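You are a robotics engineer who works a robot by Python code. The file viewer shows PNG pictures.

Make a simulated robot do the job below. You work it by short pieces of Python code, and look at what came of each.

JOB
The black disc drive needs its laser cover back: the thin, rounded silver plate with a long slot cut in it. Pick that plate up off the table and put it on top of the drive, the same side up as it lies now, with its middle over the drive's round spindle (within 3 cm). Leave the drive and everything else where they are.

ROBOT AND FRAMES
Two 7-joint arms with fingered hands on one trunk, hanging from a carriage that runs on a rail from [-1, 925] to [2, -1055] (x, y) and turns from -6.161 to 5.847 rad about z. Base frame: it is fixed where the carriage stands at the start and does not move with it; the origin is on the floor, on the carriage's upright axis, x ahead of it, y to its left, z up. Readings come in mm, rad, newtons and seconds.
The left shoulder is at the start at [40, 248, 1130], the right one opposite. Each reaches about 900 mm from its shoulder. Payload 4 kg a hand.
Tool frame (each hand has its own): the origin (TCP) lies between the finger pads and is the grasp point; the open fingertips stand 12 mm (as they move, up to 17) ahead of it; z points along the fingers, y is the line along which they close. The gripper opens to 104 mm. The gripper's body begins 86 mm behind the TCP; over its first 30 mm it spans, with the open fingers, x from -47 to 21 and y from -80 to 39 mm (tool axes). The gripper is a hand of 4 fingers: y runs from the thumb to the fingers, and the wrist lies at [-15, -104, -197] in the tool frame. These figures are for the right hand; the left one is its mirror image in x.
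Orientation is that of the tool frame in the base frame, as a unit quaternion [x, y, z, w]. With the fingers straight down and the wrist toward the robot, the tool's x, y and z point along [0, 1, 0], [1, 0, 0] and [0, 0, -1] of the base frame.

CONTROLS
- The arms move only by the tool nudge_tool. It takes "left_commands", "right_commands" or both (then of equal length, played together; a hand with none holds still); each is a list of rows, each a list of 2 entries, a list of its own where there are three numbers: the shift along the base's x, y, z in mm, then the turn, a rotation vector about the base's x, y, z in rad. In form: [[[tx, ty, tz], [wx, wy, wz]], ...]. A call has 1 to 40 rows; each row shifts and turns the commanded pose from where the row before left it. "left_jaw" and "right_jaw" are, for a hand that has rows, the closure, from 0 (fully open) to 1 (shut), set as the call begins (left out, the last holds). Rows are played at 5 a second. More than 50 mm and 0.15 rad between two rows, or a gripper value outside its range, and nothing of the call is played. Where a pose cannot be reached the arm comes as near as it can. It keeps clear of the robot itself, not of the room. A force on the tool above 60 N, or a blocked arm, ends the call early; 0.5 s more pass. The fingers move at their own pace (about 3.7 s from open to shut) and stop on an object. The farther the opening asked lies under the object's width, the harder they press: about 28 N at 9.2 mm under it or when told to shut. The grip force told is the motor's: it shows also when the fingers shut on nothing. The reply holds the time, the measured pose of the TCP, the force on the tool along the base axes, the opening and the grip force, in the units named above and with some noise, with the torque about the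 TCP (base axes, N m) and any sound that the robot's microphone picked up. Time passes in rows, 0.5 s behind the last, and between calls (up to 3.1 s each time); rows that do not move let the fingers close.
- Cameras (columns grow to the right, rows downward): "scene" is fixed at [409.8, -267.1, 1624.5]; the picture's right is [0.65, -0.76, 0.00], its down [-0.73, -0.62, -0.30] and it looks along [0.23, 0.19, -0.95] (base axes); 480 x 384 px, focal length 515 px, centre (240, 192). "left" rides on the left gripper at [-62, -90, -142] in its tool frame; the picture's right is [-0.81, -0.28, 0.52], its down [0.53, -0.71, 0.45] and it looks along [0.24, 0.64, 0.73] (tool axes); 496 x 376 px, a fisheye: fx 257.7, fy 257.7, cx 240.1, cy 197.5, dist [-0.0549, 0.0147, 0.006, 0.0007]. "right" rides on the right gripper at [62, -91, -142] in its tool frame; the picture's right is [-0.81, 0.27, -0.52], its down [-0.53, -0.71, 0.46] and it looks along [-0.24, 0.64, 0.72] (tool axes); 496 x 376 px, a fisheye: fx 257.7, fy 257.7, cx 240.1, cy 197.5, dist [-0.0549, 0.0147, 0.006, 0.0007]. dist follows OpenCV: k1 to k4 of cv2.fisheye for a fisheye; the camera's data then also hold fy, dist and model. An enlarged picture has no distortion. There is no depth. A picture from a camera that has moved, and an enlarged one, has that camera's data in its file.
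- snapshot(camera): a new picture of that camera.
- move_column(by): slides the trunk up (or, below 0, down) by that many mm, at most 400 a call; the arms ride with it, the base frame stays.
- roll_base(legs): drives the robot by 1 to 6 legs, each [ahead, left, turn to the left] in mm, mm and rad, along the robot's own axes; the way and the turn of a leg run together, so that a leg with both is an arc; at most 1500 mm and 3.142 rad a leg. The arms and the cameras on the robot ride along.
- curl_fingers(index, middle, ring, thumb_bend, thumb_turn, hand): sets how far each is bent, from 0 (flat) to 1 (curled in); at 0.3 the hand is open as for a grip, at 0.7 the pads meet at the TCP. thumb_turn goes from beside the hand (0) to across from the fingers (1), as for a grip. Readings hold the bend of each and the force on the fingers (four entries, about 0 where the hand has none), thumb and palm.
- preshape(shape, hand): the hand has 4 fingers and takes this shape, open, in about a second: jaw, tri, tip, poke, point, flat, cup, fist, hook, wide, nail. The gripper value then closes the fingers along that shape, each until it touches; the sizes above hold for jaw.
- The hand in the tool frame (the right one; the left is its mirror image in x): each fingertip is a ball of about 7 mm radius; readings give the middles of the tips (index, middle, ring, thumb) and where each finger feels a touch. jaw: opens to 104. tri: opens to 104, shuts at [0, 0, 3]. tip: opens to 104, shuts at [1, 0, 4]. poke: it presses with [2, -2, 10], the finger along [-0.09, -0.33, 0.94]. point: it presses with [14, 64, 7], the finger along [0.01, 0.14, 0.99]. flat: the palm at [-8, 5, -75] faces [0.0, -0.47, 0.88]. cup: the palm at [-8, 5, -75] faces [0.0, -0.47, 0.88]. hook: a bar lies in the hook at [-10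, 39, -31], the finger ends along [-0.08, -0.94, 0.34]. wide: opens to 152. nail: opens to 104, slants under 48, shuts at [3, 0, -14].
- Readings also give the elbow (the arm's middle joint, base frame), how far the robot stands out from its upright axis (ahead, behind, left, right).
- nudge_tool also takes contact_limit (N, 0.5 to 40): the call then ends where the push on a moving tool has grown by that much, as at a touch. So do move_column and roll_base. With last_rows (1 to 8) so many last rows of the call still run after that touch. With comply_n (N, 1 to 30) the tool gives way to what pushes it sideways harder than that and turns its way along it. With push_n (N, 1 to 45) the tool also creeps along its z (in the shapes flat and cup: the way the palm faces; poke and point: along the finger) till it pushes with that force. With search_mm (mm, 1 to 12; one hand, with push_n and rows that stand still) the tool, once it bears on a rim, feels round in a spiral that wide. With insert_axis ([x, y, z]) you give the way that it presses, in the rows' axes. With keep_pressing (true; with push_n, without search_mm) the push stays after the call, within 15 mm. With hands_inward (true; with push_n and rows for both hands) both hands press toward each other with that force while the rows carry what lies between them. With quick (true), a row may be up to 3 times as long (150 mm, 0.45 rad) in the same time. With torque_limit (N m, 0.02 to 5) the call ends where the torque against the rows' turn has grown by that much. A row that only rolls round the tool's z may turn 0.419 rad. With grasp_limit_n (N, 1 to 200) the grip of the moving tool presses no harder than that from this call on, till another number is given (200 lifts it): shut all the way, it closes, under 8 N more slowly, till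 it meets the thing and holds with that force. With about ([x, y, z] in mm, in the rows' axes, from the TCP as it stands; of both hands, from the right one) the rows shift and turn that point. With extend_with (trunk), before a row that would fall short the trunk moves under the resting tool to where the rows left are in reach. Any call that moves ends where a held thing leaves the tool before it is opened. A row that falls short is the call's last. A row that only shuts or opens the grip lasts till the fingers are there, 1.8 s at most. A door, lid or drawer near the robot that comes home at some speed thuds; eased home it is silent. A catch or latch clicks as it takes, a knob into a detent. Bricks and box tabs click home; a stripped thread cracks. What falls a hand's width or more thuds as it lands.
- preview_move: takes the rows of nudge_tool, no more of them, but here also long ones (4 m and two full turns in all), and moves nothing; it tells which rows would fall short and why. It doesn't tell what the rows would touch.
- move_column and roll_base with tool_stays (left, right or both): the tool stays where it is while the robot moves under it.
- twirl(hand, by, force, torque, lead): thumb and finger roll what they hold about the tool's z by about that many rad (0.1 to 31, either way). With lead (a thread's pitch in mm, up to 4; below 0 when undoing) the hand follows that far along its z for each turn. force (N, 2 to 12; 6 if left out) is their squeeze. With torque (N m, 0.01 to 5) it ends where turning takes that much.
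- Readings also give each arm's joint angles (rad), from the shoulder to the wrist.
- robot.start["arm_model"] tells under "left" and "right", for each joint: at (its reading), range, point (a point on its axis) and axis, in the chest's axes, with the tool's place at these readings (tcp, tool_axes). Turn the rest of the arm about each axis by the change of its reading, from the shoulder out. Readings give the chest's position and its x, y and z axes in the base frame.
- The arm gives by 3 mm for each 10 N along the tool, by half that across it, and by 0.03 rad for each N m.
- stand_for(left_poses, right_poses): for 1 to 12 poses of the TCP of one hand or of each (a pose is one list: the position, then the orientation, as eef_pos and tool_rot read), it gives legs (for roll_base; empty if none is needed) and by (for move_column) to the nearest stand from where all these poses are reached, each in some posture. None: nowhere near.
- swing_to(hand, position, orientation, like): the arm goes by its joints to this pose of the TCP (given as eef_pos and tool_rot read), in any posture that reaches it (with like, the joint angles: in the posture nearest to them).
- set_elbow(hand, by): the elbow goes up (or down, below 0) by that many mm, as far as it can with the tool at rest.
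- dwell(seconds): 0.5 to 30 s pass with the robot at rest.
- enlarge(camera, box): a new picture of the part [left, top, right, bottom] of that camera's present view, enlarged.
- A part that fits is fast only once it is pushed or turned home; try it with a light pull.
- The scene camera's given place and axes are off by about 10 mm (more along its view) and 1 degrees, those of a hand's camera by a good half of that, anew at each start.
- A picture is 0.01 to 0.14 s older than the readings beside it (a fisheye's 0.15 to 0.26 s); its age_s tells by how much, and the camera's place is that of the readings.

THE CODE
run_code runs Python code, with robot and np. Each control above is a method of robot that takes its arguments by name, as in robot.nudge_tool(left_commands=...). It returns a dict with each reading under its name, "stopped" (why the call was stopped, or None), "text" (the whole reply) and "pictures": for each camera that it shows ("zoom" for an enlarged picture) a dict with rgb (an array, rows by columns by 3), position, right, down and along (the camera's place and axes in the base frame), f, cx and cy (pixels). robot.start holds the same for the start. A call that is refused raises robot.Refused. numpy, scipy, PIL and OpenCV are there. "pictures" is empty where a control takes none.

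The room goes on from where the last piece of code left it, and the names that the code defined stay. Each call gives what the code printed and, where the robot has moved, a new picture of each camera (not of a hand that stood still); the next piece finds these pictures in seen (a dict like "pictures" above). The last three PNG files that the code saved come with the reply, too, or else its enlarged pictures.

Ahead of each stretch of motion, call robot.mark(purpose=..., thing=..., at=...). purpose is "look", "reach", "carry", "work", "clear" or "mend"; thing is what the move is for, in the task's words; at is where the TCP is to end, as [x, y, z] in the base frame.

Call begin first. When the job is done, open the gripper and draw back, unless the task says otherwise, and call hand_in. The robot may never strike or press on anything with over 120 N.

Request:
begin()

```text
The code runs in /workdir/runs/start0.
t: 0.0
left_eef_pos: [555.0, 46.3, 1001.9]
left_tool_rot: [0.707, 0.707, 0.0, 0.0]
left_wrist_force: [0.1, -0.2, 0.3]
left_moment: [0.0, 0.03, 0.0]
left_width: 103.5
left_grip_force: 0.0
left_shape: jaw
left_bend: [0.3, 0.3, 0.3, 0.3, 0.97]
left_finger forces: [0.0, 0.0, 0.0, 0.1, 0.1, 0.0]
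left_fingertips: [[-6.3, 58.6, 2.8], [10.9, 59.2, 3.7], [28.4, 60.1, -0.8], [-0.3, -58.5, 2.5]]
left_joint angles: [0.744, -0.176, -0.391, 1.854, -0.138, -2.011, 0.351]
left_elbow: [277.5, 181.8, 914.4]
right_eef_pos: [442.7, -292.6, 1033.0]
right_tool_rot: [0.708, 0.707, 0.0, 0.0]
right_wrist_force: [-0.4, -0.2, -0.3]
right_moment: [0.0, 0.02, 0.0]
right_width: 103.7
right_grip_force: 0.1
right_shape: jaw
right_bend: [0.3, 0.3, 0.3, 0.3, 0.97]
right_finger forces: [0.0, 0.1, 0.0, 0.0, 0.0, 0.0]
right_fingertips: [[6.2, 57.6, 3.7], [-10.6, 59.0, 4.1], [-27.9, 58.8, 0.5], [-1.1, -59.2, 2.5]]
right_joint angles: [0.667, 1.107, -0.225, 2.346, 1.1, -1.758, 0.789]
right_elbow: [157.2, -533.9, 1030.3]
trunk travel left (down, up): [-252.0, 511.0]
robot x, y, heading: [-2.3, 0.5, 0.003]
stands out: [630.0, 94.0, 314.0, 618.0]
chest position: [-0.2, 0.7, 1129.6]
chest axes: [[1.0, 0.0, 0.0], [0.0, 1.0, 0.0], [0.0, 0.0, 1.0]]
at 0 s; pictures: scene, right, left
```

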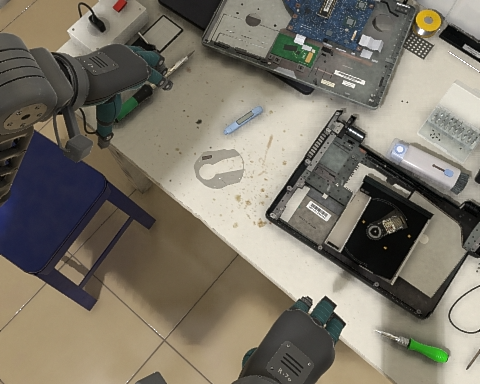

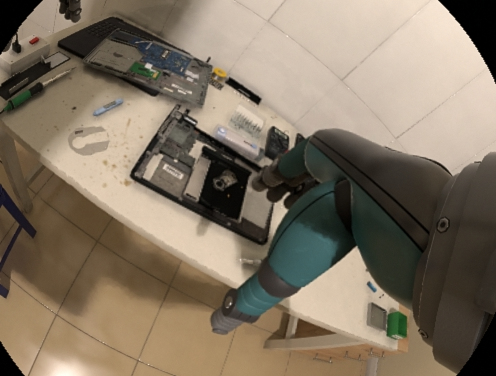

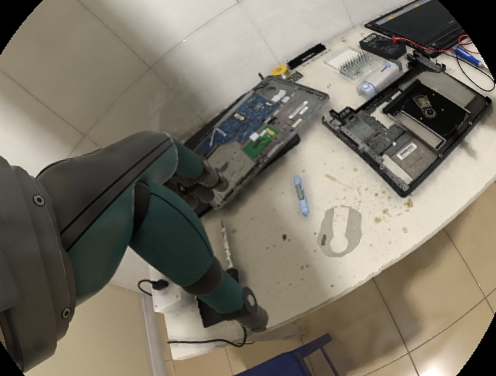

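```python
from PIL import Image
print(robot.start.keys())
for k,p in robot.start['pictures'].items():
    print(k,{a:b for a,b in p.items() if a!='rgb'})
z1=robot.enlarge(camera='scene',box=[175,130,265,202])
z2=robot.enlarge(camera='scene',box=[315,170,455,282])
print(z1['text'])
for n,z in (('z1',z1),('z2',z2)):
    p=z['pictures']['zoom']; print({a:b for a,b in p.items() if a!='rgb'},p['rgb'].shape)
    Image.fromarray(p['rgb']).save(n+'.png')
print(robot.start['arm_model'])
```

```text
dict_keys(['stopped', 'text', 't', 'left_eef_pos', 'left_tool_rot', 'left_wrist_force', 'left_moment', 'left_width', 'left_grip_force', 'left_shape', 'left_bend', 'left_finger forces', 'left_fingertips', 'left_joint angles', 'left_elbow', 'right_eef_pos', 'right_tool_rot', 'right_wrist_force', 'right_moment', 'right_width', 'right_grip_force', 'right_shape', 'right_bend', 'right_finger forces', 'right_fingertips', 'right_joint angles', 'right_elbow', 'trunk travel left (down, up)', 'robot x, y, heading', 'stands out', 'chest position', 'chest axes', 'pictures', 'arm_model'])
scene {'position': array([ 409.8, -267.1, 1624.5]), 'right': array([ 0.6454, -0.7638,  0.    ]), 'down': array([-0.7294, -0.6164, -0.2967]), 'along': array([ 0.2266,  0.1915, -0.955 ]), 'f': 514.8, 'cx': 240.0, 'cy': 192.0, 'age_s': 0.033}
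right {'position': array([ 351.1, -230.2, 1175.3]), 'right': array([ 0.2749, -0.8103,  0.5176]), 'down': array([-0.7132, -0.5329, -0.4555]), 'along': array([ 0.6449, -0.2439, -0.7243]), 'f': 257.7, 'cx': 240.1, 'cy': 197.5, 'fy': 257.7, 'dist': array([-0.0549,  0.0147,  0.006 ,  0.0007]), 'model': 'fisheye', 'age_s': 0.232}
left {'position': array([ 464. ,  -12.8, 1144.1]), 'right': array([-0.2752, -0.8107, -0.5168]), 'down': array([-0.714 ,  0.5323, -0.4548]), 'along': array([ 0.6438,  0.2438, -0.7253]), 'f': 257.7, 'cx': 240.1, 'cy': 197.5, 'fy': 257.7, 'dist': array([-0.0549,  0.0147,  0.006 ,  0.0007]), 'model': 'fisheye', 'age_s': 0.241}
5.33 times; it has an f, cx and cy of its own
{'position': array([ 409.8, -267.1, 1624.5]), 'right': array([ 0.6454, -0.7638,  0.    ]), 'down': array([-0.7294, -0.6164, -0.2967]), 'along': array([ 0.2266,  0.1915, -0.955 ]), 'f': 2745.4, 'cx': 346.7, 'cy': 330.7, 'age_s': 0.033} (384, 480, 3)
{'position': array([ 409.8, -267.1, 1624.5]), 'right': array([ 0.6454, -0.7638,  0.    ]), 'down': array([-0.7294, -0.6164, -0.2967]), 'along': array([ 0.2266,  0.1915, -0.955 ]), 'f': 1764.9, 'cx': -257.1, 'cy': 75.4, 'age_s': 0.033} (384, 480, 3)
{'left': {'at': [0.74438, -0.17628, -0.39043, 1.85337, -0.13736, -2.0101, 0.35064], 'range': [[-1.15192, 2.96706], [-0.40143, 2.56563], [-2.56563, 2.56563], [0.03491, 2.51327], [-2.86234, 2.86234], [-2.00713, 2.00713], [-3.00197, 3.00197]], 'point': [[40.0, 176.5, 0.0], [40.0, 248.3, 0.0], [104.9, 231.2, -70.5], [275.9, 179.8, -214.2], [348.7, 136.5, -134.1], [450.0, 62.1, 69.3], [483.1, 62.1, 25.3]], 'axis': [[0.0, -1.0, 0.0], [0.7356, 0.0, 0.6775], [-0.667, 0.1754, 0.7242], [-0.3899, -0.9104, -0.1386], [-0.4238, 0.311, -0.8507], [-0.2742, -0.9392, -0.2067], [-0.6011, -0.0004, 0.7992]], 'slides': [False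, False, False, False, False, False, False], 'tcp': [554.3, 47.2, -128.1], 'tool_axes': [[-0.0004, 1.0, 0.0002], [1.0, 0.0004, -0.0009], [-0.0009, 0.0002, -1.0]]}, 'right': {'at': [0.66619, 1.10619, -0.22445, 2.34555, 1.10008, -1.7572, 0.78802], 'range': [[-1.15192, 2.96706], [-0.40143, 2.56563], [-2.56563, 2.56563], [0.03491, 2.51327], [-2.86234, 2.86234], [-2.00713, 2.00713], [-3.00197, 3.00197]], 'point': [[40.0, -176.5, 0.0], [40.0, -248.3, 0.0], [66.9, -335.3, -34.3], [157.2, -535.3, -100.6], [232.1, -474.4, -35.2], [337.7, -307.9, 99.9], [370.8, -307.9, 56.0]], 'axis': [[0.0, -1.0, 0.0], [-0.7862, 0.0, -0.6179], [0.2769, -0.894, -0.3523], [-0.3635, -0.4369, 0.8228], [0.4418, 0.6967, 0.5652], [0.5661, -0.7052, 0.4268], [0.6019, -0.0001, -0.7986]], 'slides': [False, False, False, False, False, False, False], 'tcp': [442.2, -292.9, -97.3], 'tool_axes': [[0.0001, 1.0, 0.0], [1.0, -0.0001, 0.0001], [0.0001, 0.0, -1.0]]}}
at 0 s; pictures: z1.png, z2.png
```

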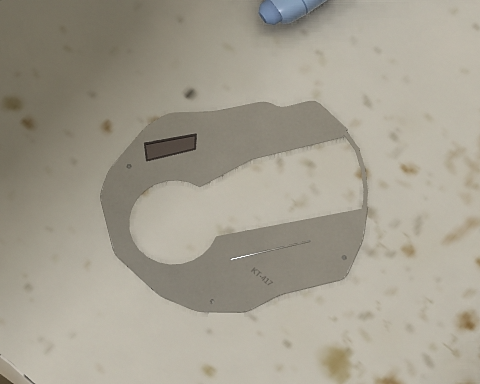

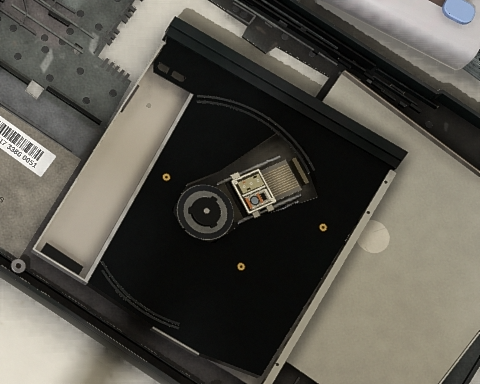

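```python
Z={}
Z['s_plate']=z1['pictures']['zoom'];Z['s_drive']=z2['pictures']['zoom']
def zoom(cam,box,name):
    r=robot.enlarge(camera=cam,box=box); p=r['pictures']['zoom']; Z[name]=p
    Image.fromarray(p['rgb']).save(name+'.png'); print(name,{a:b for a,b in p.items() if a!='rgb'},p['rgb'].shape); return p
zoom('left',[305,195,385,265],'l_plate')
zoom('right',[50,110,130,172],'r_plate')
zoom('right',[175,140,275,225],'r_drive')
```

```text
l_plate {'position': array([ 464. ,  -12.8, 1144.1]), 'right': array([-0.2752, -0.8107, -0.5168]), 'down': array([-0.714 ,  0.5323, -0.4548]), 'along': array([ 0.6438,  0.2438, -0.7253]), 'f': 1221.7, 'cx': -315.6, 'cy': 65.6, 'age_s': 0.241} (496, 496, 3)
r_plate {'position': array([ 351.1, -230.2, 1175.3]), 'right': array([ 0.2749, -0.8103,  0.5176]), 'down': array([-0.7132, -0.5329, -0.4555]), 'along': array([ 0.6449, -0.2439, -0.7243]), 'f': 912.7, 'cx': 917.7, 'cy': 507.9, 'age_s': 0.232} (496, 496, 3)
r_drive {'position': array([ 351.1, -230.2, 1175.3]), 'right': array([ 0.2749, -0.8103,  0.5176]), 'down': array([-0.7132, -0.5329, -0.4555]), 'along': array([ 0.6449, -0.2439, -0.7243]), 'f': 1229.6, 'cx': 324.9, 'cy': 323.9, 'age_s': 0.232} (496, 496, 3)
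at 0 s; pictures: l_plate.png, r_plate.png, r_drive.png
```

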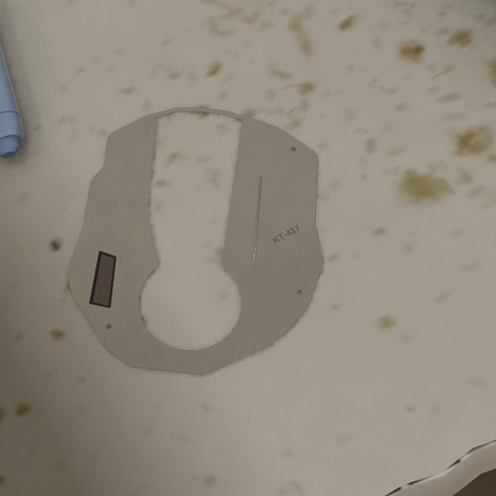

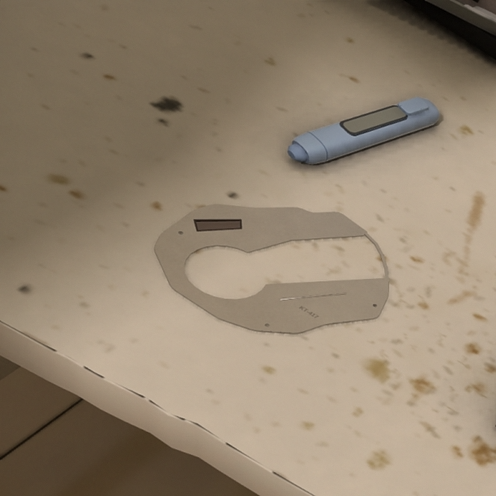

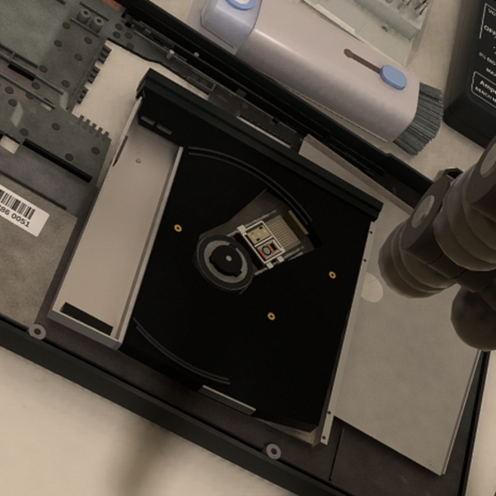

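```python
zoom('left',[385,75,475,155],'l_drive')
def ray(p,uv):
    d=p['along']+p['right']*(uv[0]-p['cx'])/p['f']+p['down']*(uv[1]-p['cy'])/p['f']
    return np.array(p['position'],float),d/np.linalg.norm(d)
def tri(obs):
    A=np.zeros((3,3));b=np.zeros(3);rs=[]
    for n,uv in obs:
        o,d=ray(Z[n],uv);M=np.eye(3)-np.outer(d,d);A+=M;b+=M@o;rs.append((o,d))
    x=np.linalg.solve(A,b)
    return x.round(1),[round(float(np.linalg.norm(np.cross(x-o,d))),1) for o,d in rs]
def onz(n,uv,z):
    o,d=ray(Z[n],uv);return o+d*(z-o[2])/d[2]
pts={'h1':[('s_plate',(129,166)),('l_plate',(108.5,326.5)),('r_plate',(180.5,232.5))],
'h2':[('s_plate',(212.5,301)),('l_plate',(299.5,292.5)),('r_plate',(267,325))],
'h3':[('s_plate',(344.5,257.5)),('l_plate',(293.5,149)),('r_plate',(375,305.5))],
'spot':[('s_plate',(190,93)),('l_plate',(55,244)),('r_plate',(233,195))]}
for k,o in pts.items():
    print(k,tri(o),tri(o[1:]),tri(o[:2]),tri([o[0],o[2]]))
dp={'sp':[('s_drive',(206.5,211)),('r_drive',(228,258))],
'b1':[('s_drive',(166.5,177)),('r_drive',(178,228))],
'b2':[('s_drive',(241,266.5)),('r_drive',(271,316.5))],
'b3':[('s_drive',(323,227.5)),('r_drive',(332.5,274.5))]}
for k,o in dp.items(): print(k,tri(o))
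```

```text
l_drive {'position': array([ 464. ,  -12.8, 1144.1]), 'right': array([-0.2752, -0.8107, -0.5168]), 'down': array([-0.714 ,  0.5323, -0.4548]), 'along': array([ 0.6438,  0.2438, -0.7253]), 'f': 525.3, 'cx': -342.3, 'cy': 516.6, 'age_s': 0.241} (496, 496, 3)
h1 (array([619.3,  11.3, 747. ]), [8.3, 6.2, 3.3]) (array([624.9,  17.1, 741.1]), [1.8, 1.8]) (array([626.8,  16.2, 718.4]), [6.0, 6.0]) (array([608.3,  -2.4, 771.6]), [1.9, 1.9])
h2 (array([602.5, -42.2, 742.6]), [7.7, 5.0, 3.8]) (array([606.4, -38.3, 739.9]), [1.7, 1.7]) (array([607.6, -40.7, 718.2]), [4.8, 4.8]) (array([591.1, -53.9, 770.2]), [2.0, 2.0])
h3 (array([643.4, -66.7, 743.3]), [7.7, 5.2, 3.8]) (array([648.5, -63.1, 739.4]), [1.8, 1.8]) (array([647.7, -66.3, 725.6]), [5.4, 5.4]) (array([631. , -76.7, 768.7]), [2.1, 2.1])
spot (array([652.8,  12.6, 747.8]), [8.1, 6.3, 3.1]) (array([659.9,  18.8, 740.3]), [1.7, 1.7]) (array([659.2,  16.3, 726.6]), [6.4, 6.4]) (array([ 6.416e+02, -1.000e-01,  7.697e+02]), [1.9, 1.9])
sp (array([ 704.7, -313.6,  778.6]), [2.4, 2.4])
b1 (array([ 707.2, -288.8,  774.3]), [2.3, 2.3])
b2 (array([ 695.2, -343.4,  772.4]), [2.2, 2.2])
b3 (array([ 737.2, -362.8,  772.6]), [2.4, 2.4])
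at 0 s; pictures: l_drive.png
```

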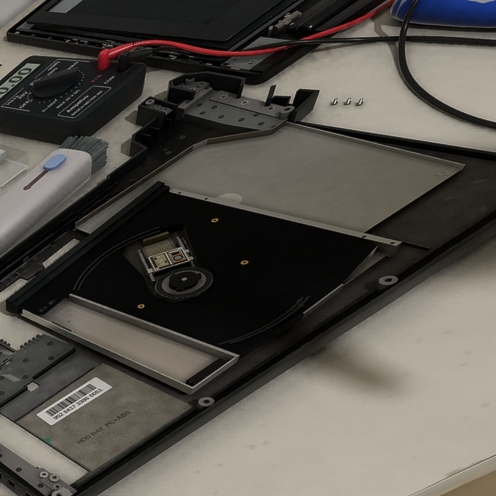

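```python
import cv2
from scipy.optimize import least_squares
from scipy.spatial.transform import Rotation as Rot
dp['sp'].append(('l_drive',(184,279)));dp['b1'].append(('l_drive',(141,306)));dp['b2'].append(('l_drive',(244.5,262.5)));dp['b3'].append(('l_drive',(215,220)))
dp['sc1']=[('s_drive',(18,266)),('r_drive',(37,331)),('l_drive',(206,401))]
dp['sc2']=[('r_drive',(273.5,451.5)),('l_drive',(388,280.5))]
for k,o in dp.items(): print(k,tri(o),tri(o[-2:]))
allp={**pts,**dp}
cams=['s','l','r']
def proj(p,X,dx):
    R=np.array([p['right'],p['down'],p['along']])
    c=R@(X-p['position'])-dx[:3]
    c=Rot.from_rotvec(dx[3:]).apply(c)
    return np.array([p['cx']+p['f']*c[0]/c[2],p['cy']+p['f']*c[1]/c[2]])
def BA(allp,flat=()):
    keys=list(allp)
    x0=np.concatenate([np.zeros(18)]+[tri(allp[k])[0] for k in keys])
    def res(x):
        r=[]
        for i,c in enumerate(cams):
            s=np.array([6,6,12,.011,.011,.011])*(1 if c=='s' else .55)
            r+=list(x[6*i:6*i+6]/s)
        for j,k in enumerate(keys):
            X=x[18+3*j:21+3*j]
            for n,uv in allp[k]:
                i=cams.index(n[0]); r+=list((proj(Z[n],X,x[6*i:6*i+6])-uv)/1.0)
        for grp in flat:
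            zs=np.array([x[20+3*keys.index(k)] for k in grp]); r+=list((zs-zs.mean())/0.5)
        return np.array(r)
    s=least_squares(res,x0,x_scale='jac')
    cov=np.linalg.inv(s.jac.T@s.jac); sd=np.sqrt(np.diag(cov))
    print('cost',s.cost); print(s.x[:18].reshape(3,6).round(4))
    for j,k in enumerate(keys): print(k,s.x[18+3*j:21+3*j].round(1),sd[18+3*j:21+3*j].round(1))
    return {c:s.x[6*i:6*i+6] for i,c in enumerate(cams)},{k:s.x[18+3*j:21+3*j] for j,k in enumerate(keys)}
DX,P=BA(allp,[('h1','h2','h3','spot'),('b1','b2','b3'),('sc1','sc2')])
def ortho(n,cx,cy,z,half=70,sc=6,grid=10):
    p=Z[n];dx=DX[n[0]];N=int(2*half*sc)
    v,u=np.mgrid[0:N,0:N]
    X=np.stack([cx+half-v/sc,cy+half-u/sc,np.full(u.shape,z)],-1).reshape(-1,3)
    R=np.array([p['right'],p['down'],p['along']])
    c=Rot.from_rotvec(dx[3:]).apply((X-p['position'])@R.T-dx[:3])
    mu=(p['cx']+p['f']*c[:,0]/c[:,2]).reshape(N,N).astype('f4');mv=(p['cy']+p['f']*c[:,1]/c[:,2]).reshape(N,N).astype('f4')
    im=cv2.remap(p['rgb'],mu,mv,cv2.INTER_LINEAR)
    ov=im.copy()
    for g in np.arange(np.ceil((cx-half)/grid)*grid,cx+half,grid):
        vv=int((cx+half-g)*sc);cv2.line(ov,(0,vv),(N,vv),(0,0,255),1);cv2.putText(im,str(int(g)),(0,vv),0,.4,(255,255,0));cv2.putText(ov,str(int(g)),(0,vv),0,.4,(255,255,0))
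    for g in np.arange(np.ceil((cy-half)/grid)*grid,cy+half,grid):
        uu=int((cy+half-g)*sc);cv2.line(ov,(uu,0),(uu,N),(0,0,255),1);cv2.putText(im,str(int(g)),(uu,12),0,.4,(255,255,0));cv2.putText(ov,str(int(g)),(uu,12),0,.4,(255,255,0))
    return cv2.addWeighted(im,.75,ov,.25,0)
Image.fromarray(ortho('l_plate',630,-25,P['h1'][2])).save('o1.png')
Image.fromarray(ortho('s_drive',715,-315,P['b1'][2],half=100,sc=4)).save('o2.png')
```

```text
sp (array([ 715.6, -314. ,  762.4]), [6.3, 3.2, 4.4]) (array([ 722.7, -315.2,  757.6]), [1.1, 1.1])
b1 (array([ 718.7, -288.4,  757. ]), [6.4, 3.3, 4.4]) (array([ 726.1, -289.3,  751.9]), [1.3, 1.3])
b2 (array([ 705.2, -344.6,  757.1]), [5.8, 3.0, 4.0]) (array([ 711.8, -346.3,  752.4]), [1.0, 1.0])
b3 (array([ 747.7, -364.2,  758.3]), [6.1, 3.0, 4.4]) (array([ 755.7, -366.5,  752.8]), [1.0, 1.0])
sc1 (array([ 635.4, -259. ,  750.7]), [6.2, 3.5, 3.7]) (array([ 640.2, -258.6,  747.7]), [1.3, 1.3])
sc2 (array([ 651.2, -372.6,  747.9]), [1.1, 1.1]) (array([ 651.2, -372.6,  747.9]), [1.1, 1.1])
cost 3.3829114824425623
[[ 3.00500e-01 -2.79630e+00 -1.24351e+01 -6.90000e-03  4.00000e-03
  -3.00000e-04]
 [ 2.03910e+00 -1.89860e+00 -2.23860e+00  6.00000e-04 -6.00000e-04
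  -1.40000e-03]
 [-3.00130e+00 -8.63000e-02 -8.25900e-01 -5.00000e-04 -1.00000e-03
   3.00000e-03]]
h1 [620.2  14.3 747.1] [ 6.1  4.  10. ]
h2 [601.7 -40.3 746.9] [5.7 3.3 9.9]
h3 [642.8 -64.7 747. ] [6.4 3.2 9.9]
spot [654.4  15.9 747. ] [ 6.6  4.1 10. ]
sp [ 714.9 -311.5  766.1] [7.6 4.5 9.6]
b1 [ 717.9 -285.9  761.1] [7.6 4.2 9.7]
b2 [ 704.3 -341.9  761.1] [7.4 5.  9.7]
b3 [ 747.5 -361.9  761.2] [8.2 5.4 9.8]
sc1 [ 633.8 -256.1  756.6] [6.2 3.7 9.7]
sc2 [ 645.1 -367.9  756.5] [6.5 5.4 9.7]
at 0 s; pictures: o1.png, o2.png
```

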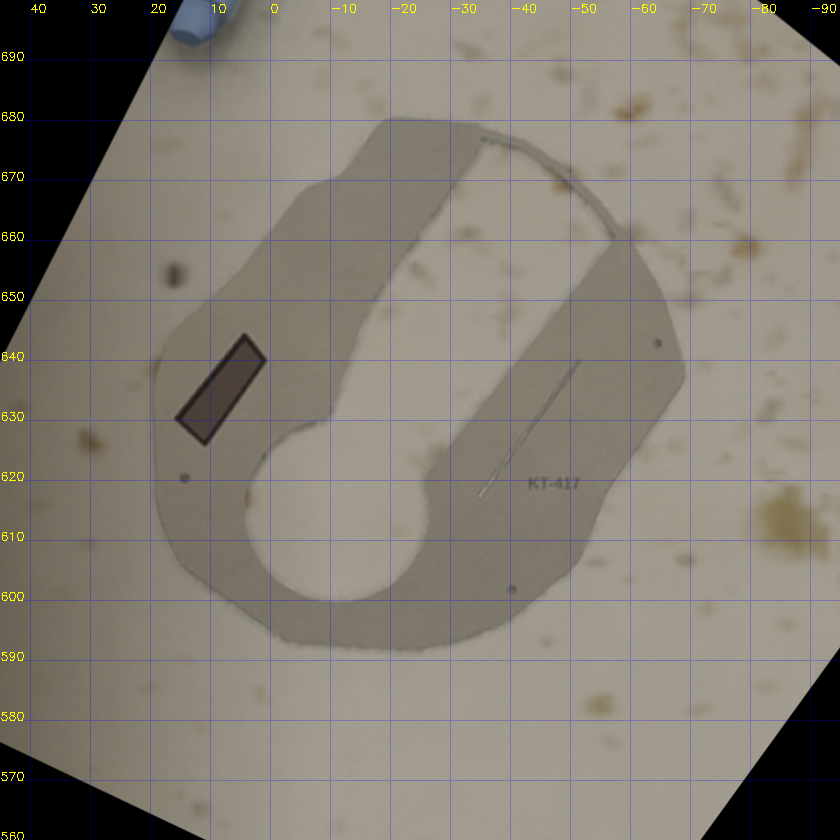

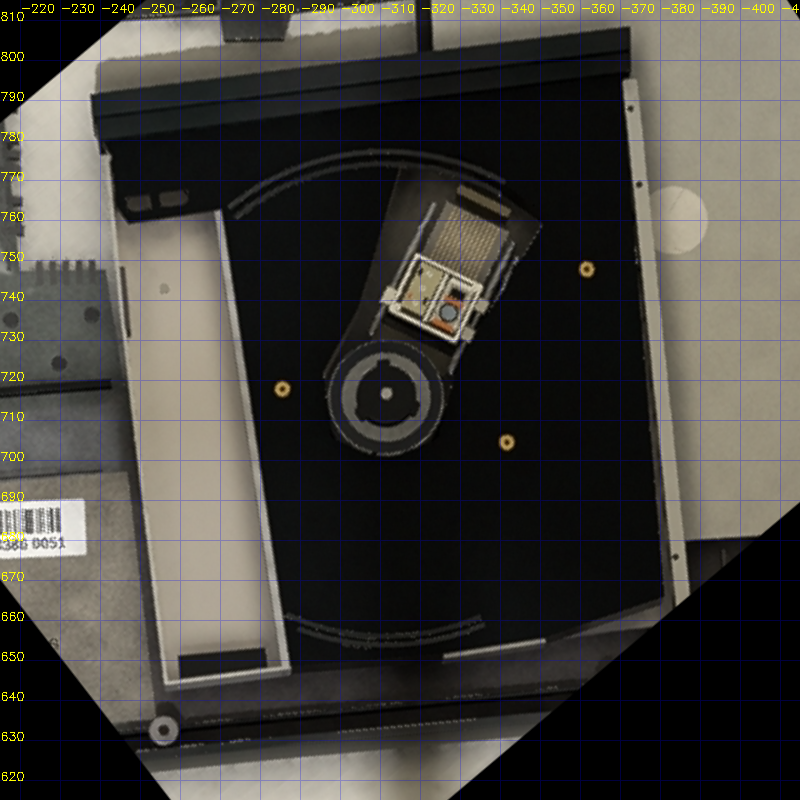

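```python
def px2(u,v,cx=630,cy=-25,half=70,sc=6): return np.array([cx+half-v/sc,cy+half-u/sc])
outer=np.array([px2(*p) for p in [(386,119),(478,124),(525,142),(575,177),(612,220),(635,245),(662,288),(686,376),(608,490),(580,560),(510,621),(460,643),(415,651),(286,642),(183,565),(157,503),(153,395),(170,333),(237,275),(303,190),(342,175)]])
inner=np.array([px2(*p) for p in [(483,139),(522,150),(570,184),(600,217),(614,240),(425,478),(428,520),(415,560),(385,590),(340,602),(295,592),(262,563),(246,515),(256,470),(285,435),(330,416),(362,320),(400,262),(440,210)]])
def poly(p):
    x,y=p.T;c=x*np.roll(y,-1)-np.roll(x,-1)*y;A=c.sum()/2
    return abs(A),np.array([((x+np.roll(x,-1))*c).sum(),((y+np.roll(y,-1))*c).sum()])/(6*A)
Ao,co=poly(outer);Ai,ci=poly(inner);com=(Ao*co-Ai*ci)/(Ao-Ai);print(Ao,Ai,co,com)
a=np.radians(-35);ua=np.array([np.cos(a),np.sin(a)]);va=np.array([-ua[1],ua[0]])
s=outer@ua;t=outer@va;mid=ua*(s.max()+s.min())/2+va*(t.max()+t.min())/2;print(np.ptp(s),np.ptp(t),mid)
def Rtool(head): return Rot.from_euler('z',head,degrees=True)*Rot.from_quat([.70711,.70711,0,0])
r=robot.preview_move(right_commands=[[[179,249,-203],[0,0,0.96]],[[0,0,-90],[0,0,0]],[[0,0,60],[0,0,0]],[[82,-288,0],[0,0,0.08]],[[0,0,-40],[0,0,0]]])
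print(r['text'])
zoom('left',[325,235,360,262],'l_edge')
```

```text
5639.361111111104 2004.2361111111113 [634.20209296 -23.65879212] [632.39638286 -22.69370545]
91.11154844997225 77.6756982016957 [634.06730715 -23.44054242]
every row is in reach
right fingertips at the last pose, as now bent (base frame): [[727.0, -279.0, 756.0], [743.0, -287.0, 755.0], [757.0, -295.0, 759.0], [673.0, -383.0, 757.0]]
l_edge {'position': array([ 464. ,  -12.8, 1144.1]), 'right': array([-0.2752, -0.8107, -0.5168]), 'down': array([-0.714 ,  0.5323, -0.4548]), 'along': array([ 0.6438,  0.2438, -0.7253]), 'f': 1850.3, 'cx': -557.4, 'cy': -154.8, 'age_s': 0.241} (496, 496, 3)
at 0 s; pictures: scene, l_edge.png
```

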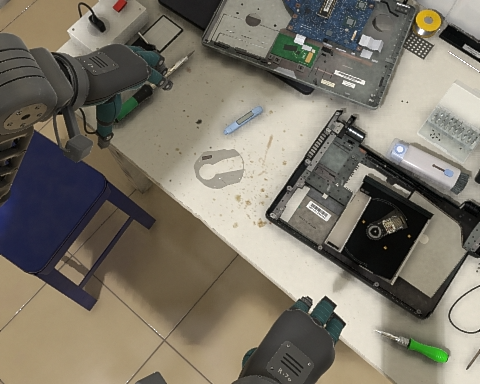

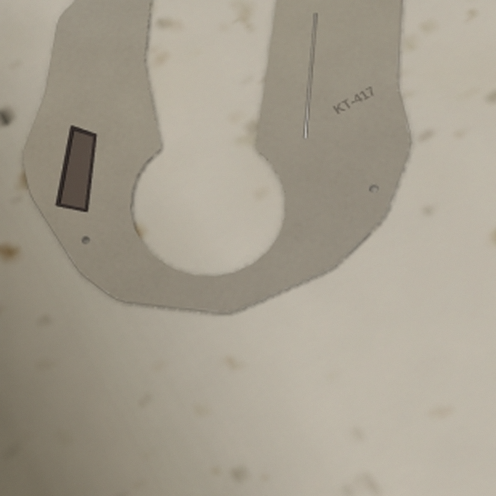

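```python
def show(r,extra=()):
    print('stopped',r['stopped'],'t',r['t'])
    for k in ['eef_pos','tool_rot','wrist_force','moment','width','grip_force','bend','finger forces','fingertips']+list(extra): print(' ',k,r.get('right_'+k))
def smooth(d,w,n):
    s=np.linspace(0,1,n+1);s=0.5*s+0.5*(3*s**2-2*s**3);ds=np.diff(s)
    return [[list(map(float,np.array(d)*k)),list(map(float,np.array(w)*k))] for k in ds]
robot.mark(purpose='reach',thing='silver laser cover plate',at=[623,-45,750])
r=robot.preshape(shape='nail',hand='right');show(r)
cmd=np.array([623,-45,815.]);head=55
d=cmd-np.array(robot.start['right_eef_pos'])
r=robot.nudge_tool(right_commands=smooth(d,[0,0,np.radians(head)],11),right_jaw=1-38/104);show(r,['joint angles','elbow'])
print(r['text'])
```

```text
stopped None t 0.9
  eef_pos [442.6, -292.6, 1033.0]
  tool_rot [0.708, 0.707, 0.0, 0.0]
  wrist_force [0.0, 0.6, -0.3]
  moment [-0.01, -0.01, -0.02]
  width 103.3
  grip_force 0.0
  bend [0.31, 0.9, 0.92, 0.3, 0.97]
  finger forces [0.1, 0.1, 0.0, 0.0, 0.0, 0.0]
  fingertips [[-0.1, 58.2, 3.2], [-9.6, -3.7, -43.2], [-24.3, -6.7, -49.8], [-1.1, -59.2, 2.5]]
stopped None t 3.6
  eef_pos [621.6, -44.6, 815.2]
  tool_rot [0.301, 0.953, -0.002, -0.001]
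  wrist_force [-0.7, -0.1, 0.0]
  moment [0.0, 0.01, 0.03]
  width 39.3
  grip_force 0.1
  bend [0.65, 0.93, 0.95, 0.44, 1.0]
  finger forces [0.0, 0.1, 0.0, 0.0, 0.0, 0.1]
  fingertips [[2.4, 25.9, -13.6], [-8.9, -3.2, -47.0], [-24.6, -6.8, -55.2], [1.2, -27.5, -14.9]]
  joint angles [0.881, 0.36, -0.833, 1.391, 1.011, -1.196, -0.279]
  elbow [290.8, -340.7, 946.8]
t: 3.6
left_eef_pos: [554.9, 46.3, 1001.9]
left_tool_rot: [0.707, 0.707, 0.0, 0.0]
left_wrist_force: [-0.8, -0.5, -0.5]
left_moment: [-0.01, 0.01, 0.02]
left_width: 103.5
left_grip_force: 0.1
left_shape: jaw
left_bend: [0.3, 0.3, 0.3, 0.3, 0.97]
left_finger forces: [0.0, 0.0, 0.0, 0.0, 0.0, 0.0]
left_fingertips: [[-6.3, 58.6, 2.8], [10.9, 59.2, 3.7], [28.4, 60.1, -0.8], [-0.3, -58.5, 2.5]]
left_joint angles: [0.745, -0.176, -0.391, 1.854, -0.138, -2.011, 0.351]
left_elbow: [277.5, 181.8, 914.4]
right_eef_pos: [621.6, -44.6, 815.2]
right_tool_rot: [0.301, 0.953, -0.002, -0.001]
right_wrist_force: [-0.7, -0.1, 0.0]
right_moment: [0.0, 0.01, 0.03]
right_width: 39.3
right_grip_force: 0.1
right_shape: nail
right_bend: [0.65, 0.93, 0.95, 0.44, 1.0]
right_finger forces: [0.0, 0.1, 0.0, 0.0, 0.0, 0.1]
right_fingertips: [[2.4, 25.9, -13.6], [-8.9, -3.2, -47.0], [-24.6, -6.8, -55.2], [1.2, -27.5, -14.9]]
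right_joint angles: [0.881, 0.36, -0.833, 1.391, 1.011, -1.196, -0.279]
right_elbow: [290.8, -340.7, 946.8]
right joints allow a turn about the tool's z of: [1.396, -1.222]
trunk travel left (down, up): [-252.0, 511.0]
robot x, y, heading: [-2.3, 0.5, 0.003]
stands out: [678.0, 94.0, 314.0, 424.0]
chest position: [-0.3, 0.6, 1129.6]
chest axes: [[1.0, 0.0, -0.0001], [0.0, 1.0, -0.0001], [0.0001, 0.0001, 1.0]]
at 4 s; pictures: scene, right
```

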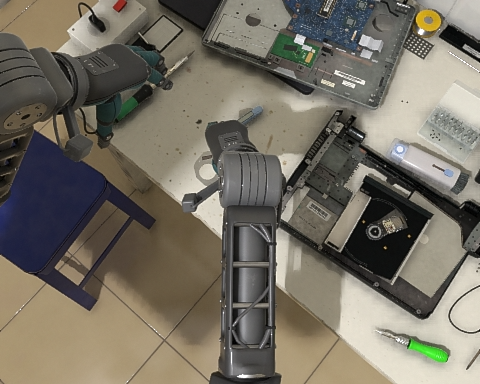

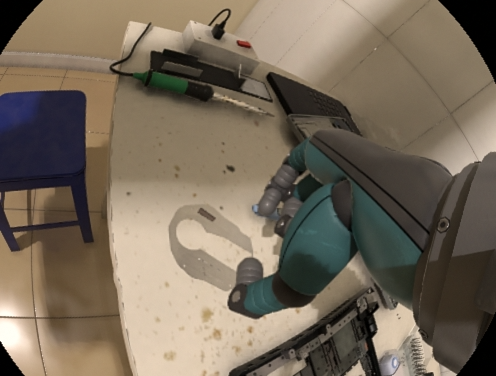

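```python
r1=r
zoom('right',[160,185,280,320],'r_p2')
zoom('left',[290,170,410,280],'l_p2')
```

```text
r_p2 {'position': array([519.3, -82.8, 958.4]), 'right': array([ 0.822, -0.241,  0.516]), 'down': array([ 0.0231, -0.8911, -0.4531]), 'along': array([ 0.569 ,  0.3843, -0.727 ]), 'f': 832.2, 'cx': 324.7, 'cy': 41.8, 'age_s': 0.214} (496, 496, 3)
l_p2 {'position': array([ 463.9,  -12.9, 1144. ]), 'right': array([-0.2752, -0.8105, -0.517 ]), 'down': array([-0.714 ,  0.5324, -0.4547]), 'along': array([ 0.6438,  0.244 , -0.7252]), 'f': 770.4, 'cx': -152.2, 'cy': 140.5, 'age_s': 0.223} (496, 496, 3)
at 4 s; pictures: r_p2.png, l_p2.png
```

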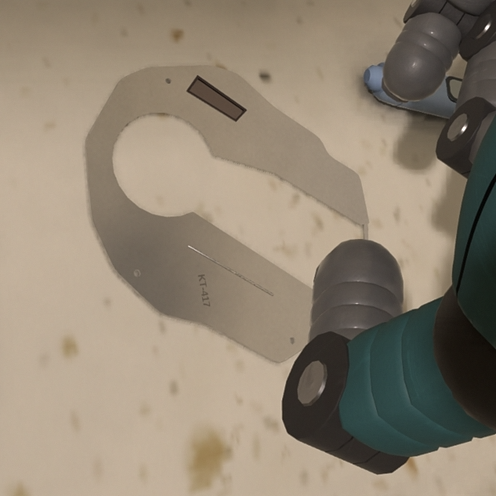

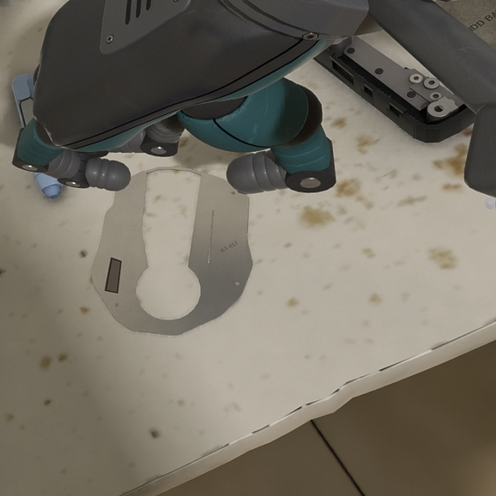

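```python
allp['h1'].append(('r_p2',(168.3,81)));allp['h2'].append(('r_p2',(137,273)));allp['h3'].append(('r_p2',(292,340.5)));allp['spot'].append(('r_p2',(264,76)))
fl=[('h1','h2','h3','spot'),('b1','b2','b3'),('sc1','sc2')]
DX,P=BA(allp,fl)
def tips(r): return Rot.from_quat(r['right_tool_rot']).apply(np.array(r['right_fingertips']))+np.array(r['right_eef_pos'])
def overlay(n,Xs,rad=7,sc=2):
    p=Z[n];im=cv2.resize(p['rgb'],None,fx=sc,fy=sc,interpolation=cv2.INTER_CUBIC)
    for X in Xs:
        d=X-p['position'];d/=np.linalg.norm(d);e1=np.cross(d,[0,0,1]);e1/=np.linalg.norm(e1);e2=np.cross(d,e1)
        c=np.array([proj(p,X+rad*(e1*np.cos(t)+e2*np.sin(t)),DX[n[0]])*sc for t in np.linspace(0,6.283,40)])
        cv2.polylines(im,[c.astype('i4')],True,(255,0,0),1);print(n,proj(p,X,DX[n[0]]).round(1))
    Image.fromarray(im).save('ov_'+n+'.png')
T=tips(r1);print(T)
overlay('r_p2',T[[0,3]]);overlay('l_p2',T[[0,3]])
```

```text
cost 4.747966139196401
[[ 1.73700e-01 -2.79510e+00 -1.16324e+01 -6.10000e-03  4.00000e-03
   6.00000e-04]
 [ 2.74950e+00 -2.38190e+00 -3.20380e+00  8.00000e-04 -8.00000e-04
  -5.00000e-04]
 [-3.03350e+00  9.08000e-02 -1.54890e+00 -1.20000e-03 -2.30000e-03
   3.00000e-03]]
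h1 [618.9  12.9 749.7] [2.4 1.8 4.3]
h2 [600.5 -41.5 749.6] [2.3 1.6 4.3]
h3 [641.5 -65.7 749.7] [2.5 1.7 4.3]
spot [652.8  14.6 749.6] [2.6 1.9 4.3]
sp [ 713.6 -311.5  768.4] [3.3 2.3 4.7]
b1 [ 716.5 -285.9  763.4] [3.3 2.2 4.7]
b2 [ 703.1 -341.8  763.4] [3.3 2.4 4.7]
b3 [ 746.1 -361.6  763.5] [3.6 2.6 4.8]
sc1 [ 632.8 -256.3  758.9] [2.8 1.9 4.6]
sc2 [ 644.  -367.7  758.9] [3.  2.4 4.6]
[[634.5542622  -21.97666184 828.6870924 ]
 [627.19369002 -52.18046785 862.20741579]
 [638.00316675 -64.11891792 870.41220847]
 [604.86857406 -66.37365829 830.22222323]]
r_p2 [395.6  75.2]
r_p2 [340.2 294.8]
l_p2 [120.9 183. ]
l_p2 [256.6 179.5]
at 4 s; pictures: ov_r_p2.png, ov_l_p2.png
```

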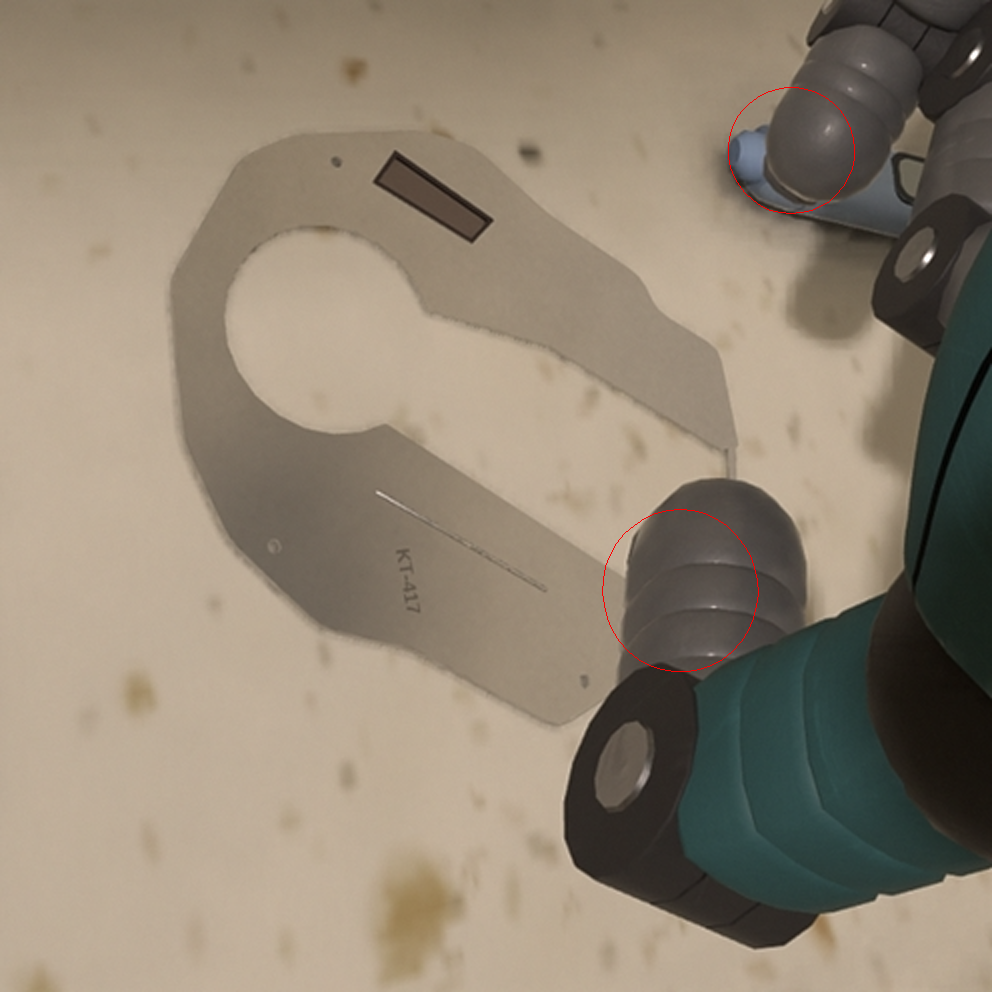

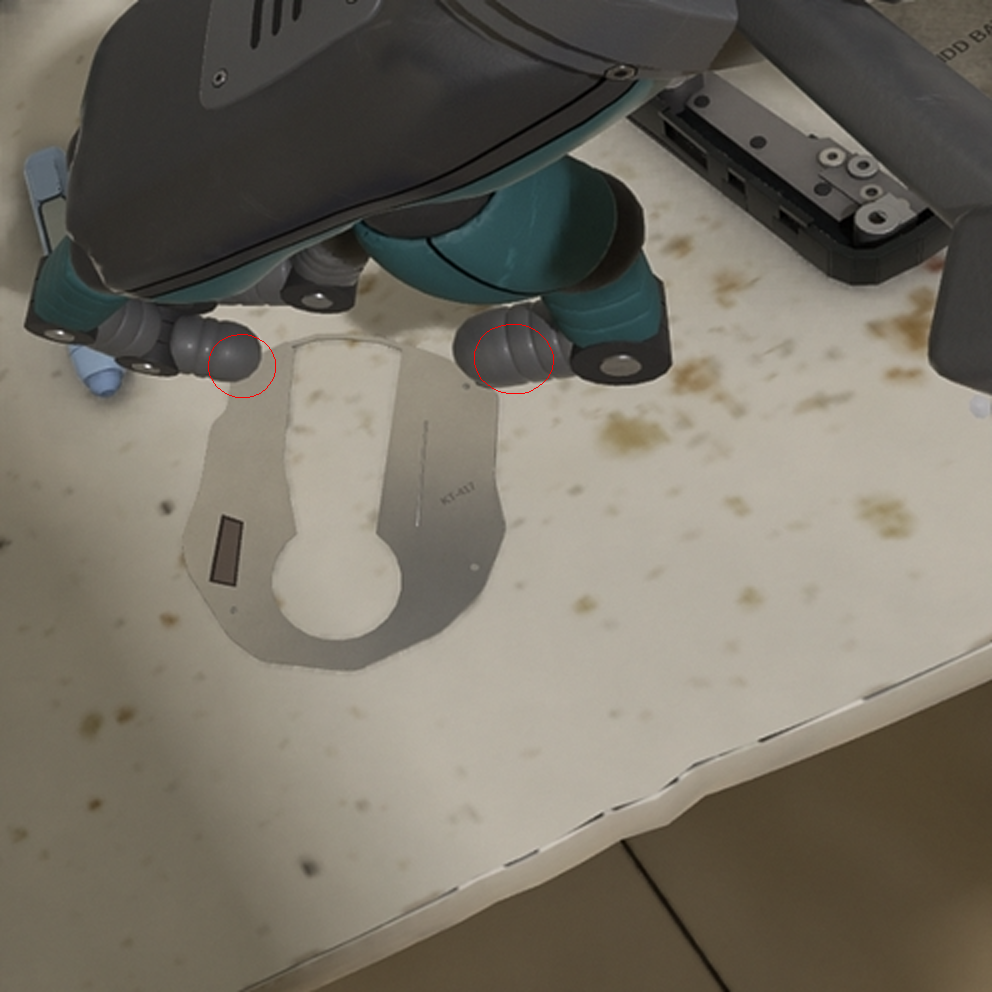

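```python
def BA2(allp,flat=(),known={},quiet=False):
    keys=list(allp)
    x0=np.concatenate([np.zeros(18)]+[tri(allp[k])[0] for k in keys])
    def res(x):
        r=[]
        for i,c in enumerate(cams):
            s=np.array([6,6,12,.011,.011,.011])*(1 if c=='s' else .55)
            r+=list(x[6*i:6*i+6]/s)
        for j,k in enumerate(keys):
            X=x[18+3*j:21+3*j]
            for n,uv in allp[k]:
                i=cams.index(n[0]); r+=list((proj(Z[n],X,x[6*i:6*i+6])-uv)/(3. if k.startswith('tip') else 1.2))
            if k in known: r+=list((X-known[k][0])/known[k][1])
        for grp in flat:
            zs=np.array([x[20+3*keys.index(k)] for k in grp]); r+=list((zs-zs.mean())/0.5)
        return np.array(r)
    s=least_squares(res,x0,x_scale='jac')
    cov=np.linalg.inv(s.jac.T@s.jac); sd=np.sqrt(np.diag(cov))
    print('cost',s.cost); print(s.x[:18].reshape(3,6).round(4))
    for j,k in enumerate(keys): print(k,s.x[18+3*j:21+3*j].round(1),sd[18+3*j:21+3*j].round(1))
    return {c:s.x[6*i:6*i+6] for i,c in enumerate(cams)},{k:s.x[18+3*j:21+3*j] for j,k in enumerate(keys)}
np.set_printoptions(suppress=True)
allp['tipi']=[('r_p2',(413,70)),('l_p2',(116,175.5))]
allp['tipt']=[('r_p2',(359,283)),('l_p2',(246,174))]
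known={'tipi':(T[0],1.2),'tipt':(T[3],1.2)}
DX,P=BA2(allp,fl,known)
Image.fromarray(ortho('r_p2',630,-25,P['h1'][2])).save('o1.png')
zoom('right',[245,185,290,225],'r_it');zoom('right',[222,248,272,298],'r_tt');
```

```text
cost 6.490799002636943
[[-0.8924 -2.0762 -6.2712 -0.0042  0.0043 -0.0011]
 [ 4.7523 -0.4518 -2.015   0.0011 -0.0028 -0.0015]
 [-6.2152  0.931  -0.5536  0.0017 -0.0041  0.0031]]
h1 [616.5  12.  748.4] [1.5 1.1 2.5]
h2 [598.1 -42.1 748.3] [1.4 0.9 2.5]
h3 [638.8 -66.2 748.4] [1.6 0.9 2.5]
spot [650.2  13.6 748.2] [1.7 1.1 2.5]
sp [ 710.1 -310.8  767.4] [2.4 1.5 3.4]
b1 [ 713.  -285.4  762.4] [2.4 1.4 3.4]
b2 [ 699.6 -341.   762.5] [2.4 1.6 3.4]
b3 [ 742.4 -360.8  762.5] [2.7 1.7 3.4]
sc1 [ 629.8 -255.8  758. ] [1.9 1.1 3.2]
sc2 [ 640.8 -366.7  758. ] [2.2 1.6 3.3]
tipi [635.1 -22.4 829.1] [1.  0.9 1.1]
tipt [605.5 -65.4 830.4] [1.  0.8 1.1]
r_it {'position': array([519.3, -82.8, 958.4]), 'right': array([ 0.822, -0.241,  0.516]), 'down': array([ 0.0231, -0.8911, -0.4531]), 'along': array([ 0.569 ,  0.3843, -0.727 ]), 'f': 1850.3, 'cx': 47.5, 'cy': 192.9, 'age_s': 0.214} (496, 496, 3)
r_tt {'position': array([519.3, -82.8, 958.4]), 'right': array([ 0.822, -0.241,  0.516]), 'down': array([ 0.0231, -0.8911, -0.4531]), 'along': array([ 0.569 ,  0.3843, -0.727 ]), 'f': 1850.3, 'cx': 194.3, 'cy': -322.4, 'age_s': 0.214} (496, 496, 3)
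at 4 s; pictures: o1.png, r_it.png, r_tt.png
```

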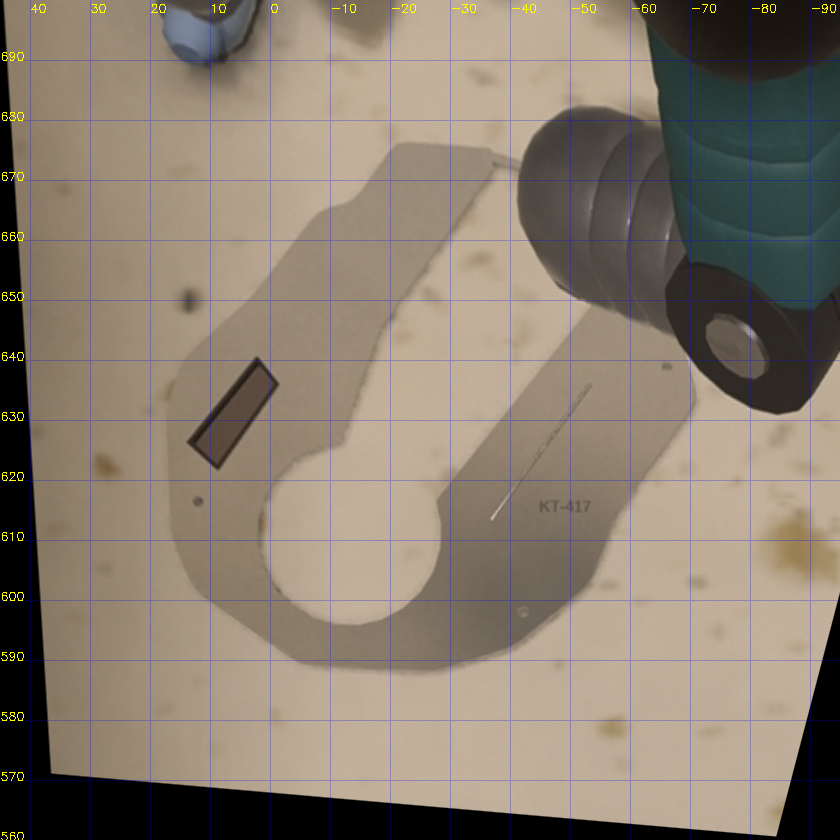

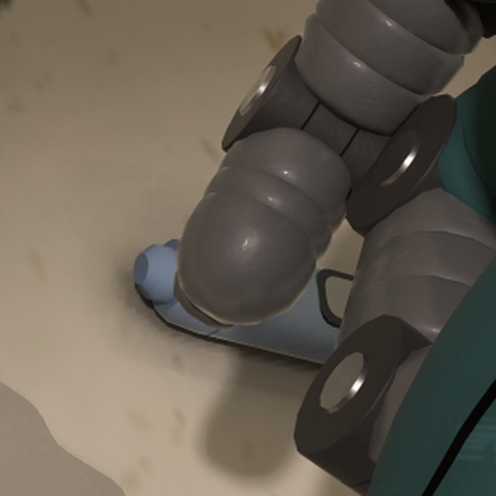

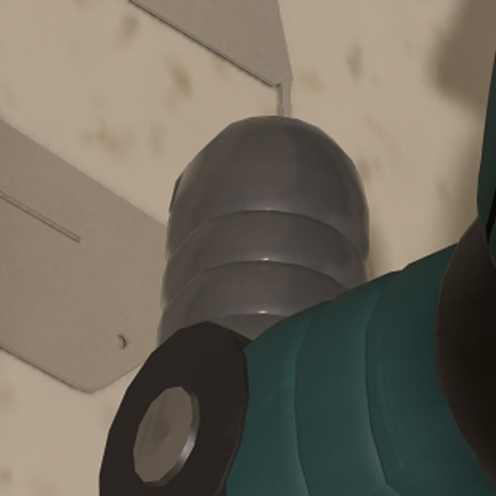

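```python
robot.mark(purpose='reach',thing='silver laser cover plate',at=[622,-48,743])
r=robot.nudge_tool(right_commands=smooth([0.6,-3.4,-66],[0,0,np.radians(-2)],5));show(r);r2=r
zoom('right',[170,170,290,305],'r_p3')
zoom('left',[300,190,390,275],'l_p3');
```

```text
stopped None t 5.2
  eef_pos [623.1, -47.0, 749.1]
  tool_rot [0.317, 0.948, -0.001, -0.002]
  wrist_force [-0.3, -0.2, 0.9]
  moment [-0.02, 0.02, 0.02]
  width 39.3
  grip_force 0.1
  bend [0.65, 0.93, 0.95, 0.44, 1.0]
  finger forces [0.0, 0.0, 0.0, 0.0, 0.0, 0.0]
  fingertips [[2.4, 25.9, -13.6], [-8.9, -3.2, -47.0], [-24.6, -6.8, -55.2], [1.2, -27.5, -14.9]]
r_p3 {'position': array([520.9, -81.8, 892. ]), 'right': array([ 0.8139, -0.2696,  0.5147]), 'down': array([-0.0065, -0.89  , -0.456 ]), 'along': array([ 0.581 ,  0.3678, -0.726 ]), 'f': 865.5, 'cx': 286.7, 'cy': 95.3, 'age_s': 0.213} (496, 496, 3)
l_p3 {'position': array([ 464. ,  -12.7, 1144.1]), 'right': array([-0.2752, -0.8106, -0.5169]), 'down': array([-0.714 ,  0.5324, -0.4548]), 'along': array([ 0.6439,  0.2439, -0.7252]), 'f': 1067.1, 'cx': -253.5, 'cy': 72.3, 'age_s': 0.222} (496, 496, 3)
at 5 s; pictures: scene, right, r_p3.png, l_p3.png
```

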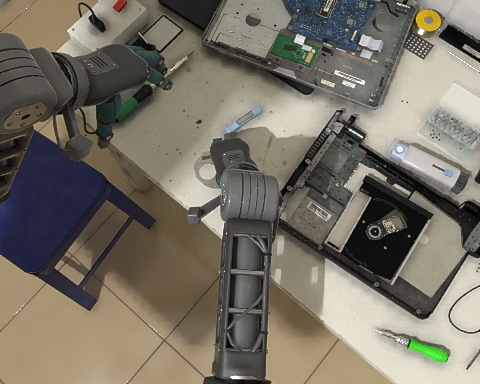

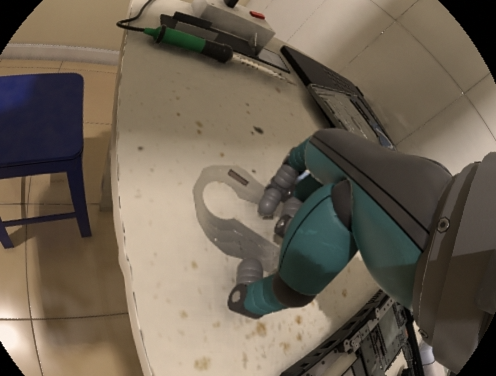

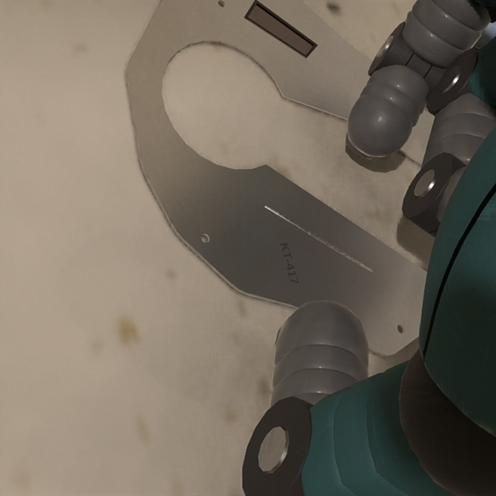

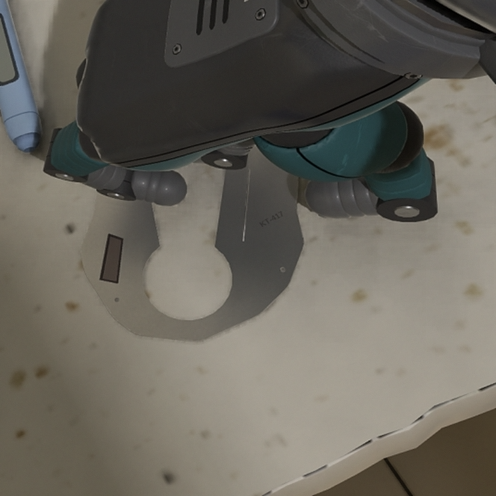

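```python
allp['h1'].append(('r_p3',(221,3.5)));allp['h2'].append(('r_p3',(205.5,238)));allp['h3'].append(('r_p3',(400.5,328.5)));allp['spot'].append(('r_p3',(333,7)))
DX,P=BA2(allp,fl,known)
T2=tips(r2);print(T2)
im=ortho('r_p3',630,-25,P['h1'][2])
for X in T2[[0,3]]:
    cv2.circle(im,(int((45-X[1])*6),int((700-X[0])*6)),42,(255,0,0),1)
Image.fromarray(im).save('o1.png')
```

```text
cost 18.13883839481051
[[-2.184  -3.2493 -6.0705 -0.0033  0.0026  0.0037]
 [ 4.0816  0.0232 -3.1279 -0.0003 -0.0034  0.0044]
 [-6.5069  2.8917 -1.7831 -0.0067 -0.0079  0.0062]]
h1 [616.   10.9 751.1] [1.1 0.9 1.7]
h2 [597.7 -42.8 751.2] [1.1 0.8 1.7]
h3 [638.3 -66.5 750.9] [1.2 0.8 1.7]
spot [649.4  12.7 750.8] [1.2 0.9 1.7]
sp [ 710.1 -310.2  771.8] [2.1 1.3 2.6]
b1 [ 712.9 -284.8  767. ] [2.1 1.2 2.6]
b2 [ 699.8 -340.2  767. ] [2.1 1.4 2.6]
b3 [ 742.6 -359.8  767.2] [2.4 1.5 2.7]
sc1 [ 629.9 -255.7  761.9] [1.7 1.  2.5]
sc2 [ 641.5 -366.3  762. ] [2.  1.4 2.6]
tipi [635.5 -22.8 829.2] [1.  0.9 1.1]
tipt [605.8 -66.2 830.4] [0.9 0.8 1.1]
[[636.82211514 -24.85736821 762.6254358 ]
 [628.4931445  -54.88032202 796.08153379]
 [638.90601643 -67.19489871 804.24323087]
 [605.6658408  -68.23742702 764.09072336]]
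at 5 s; pictures: o1.png
```

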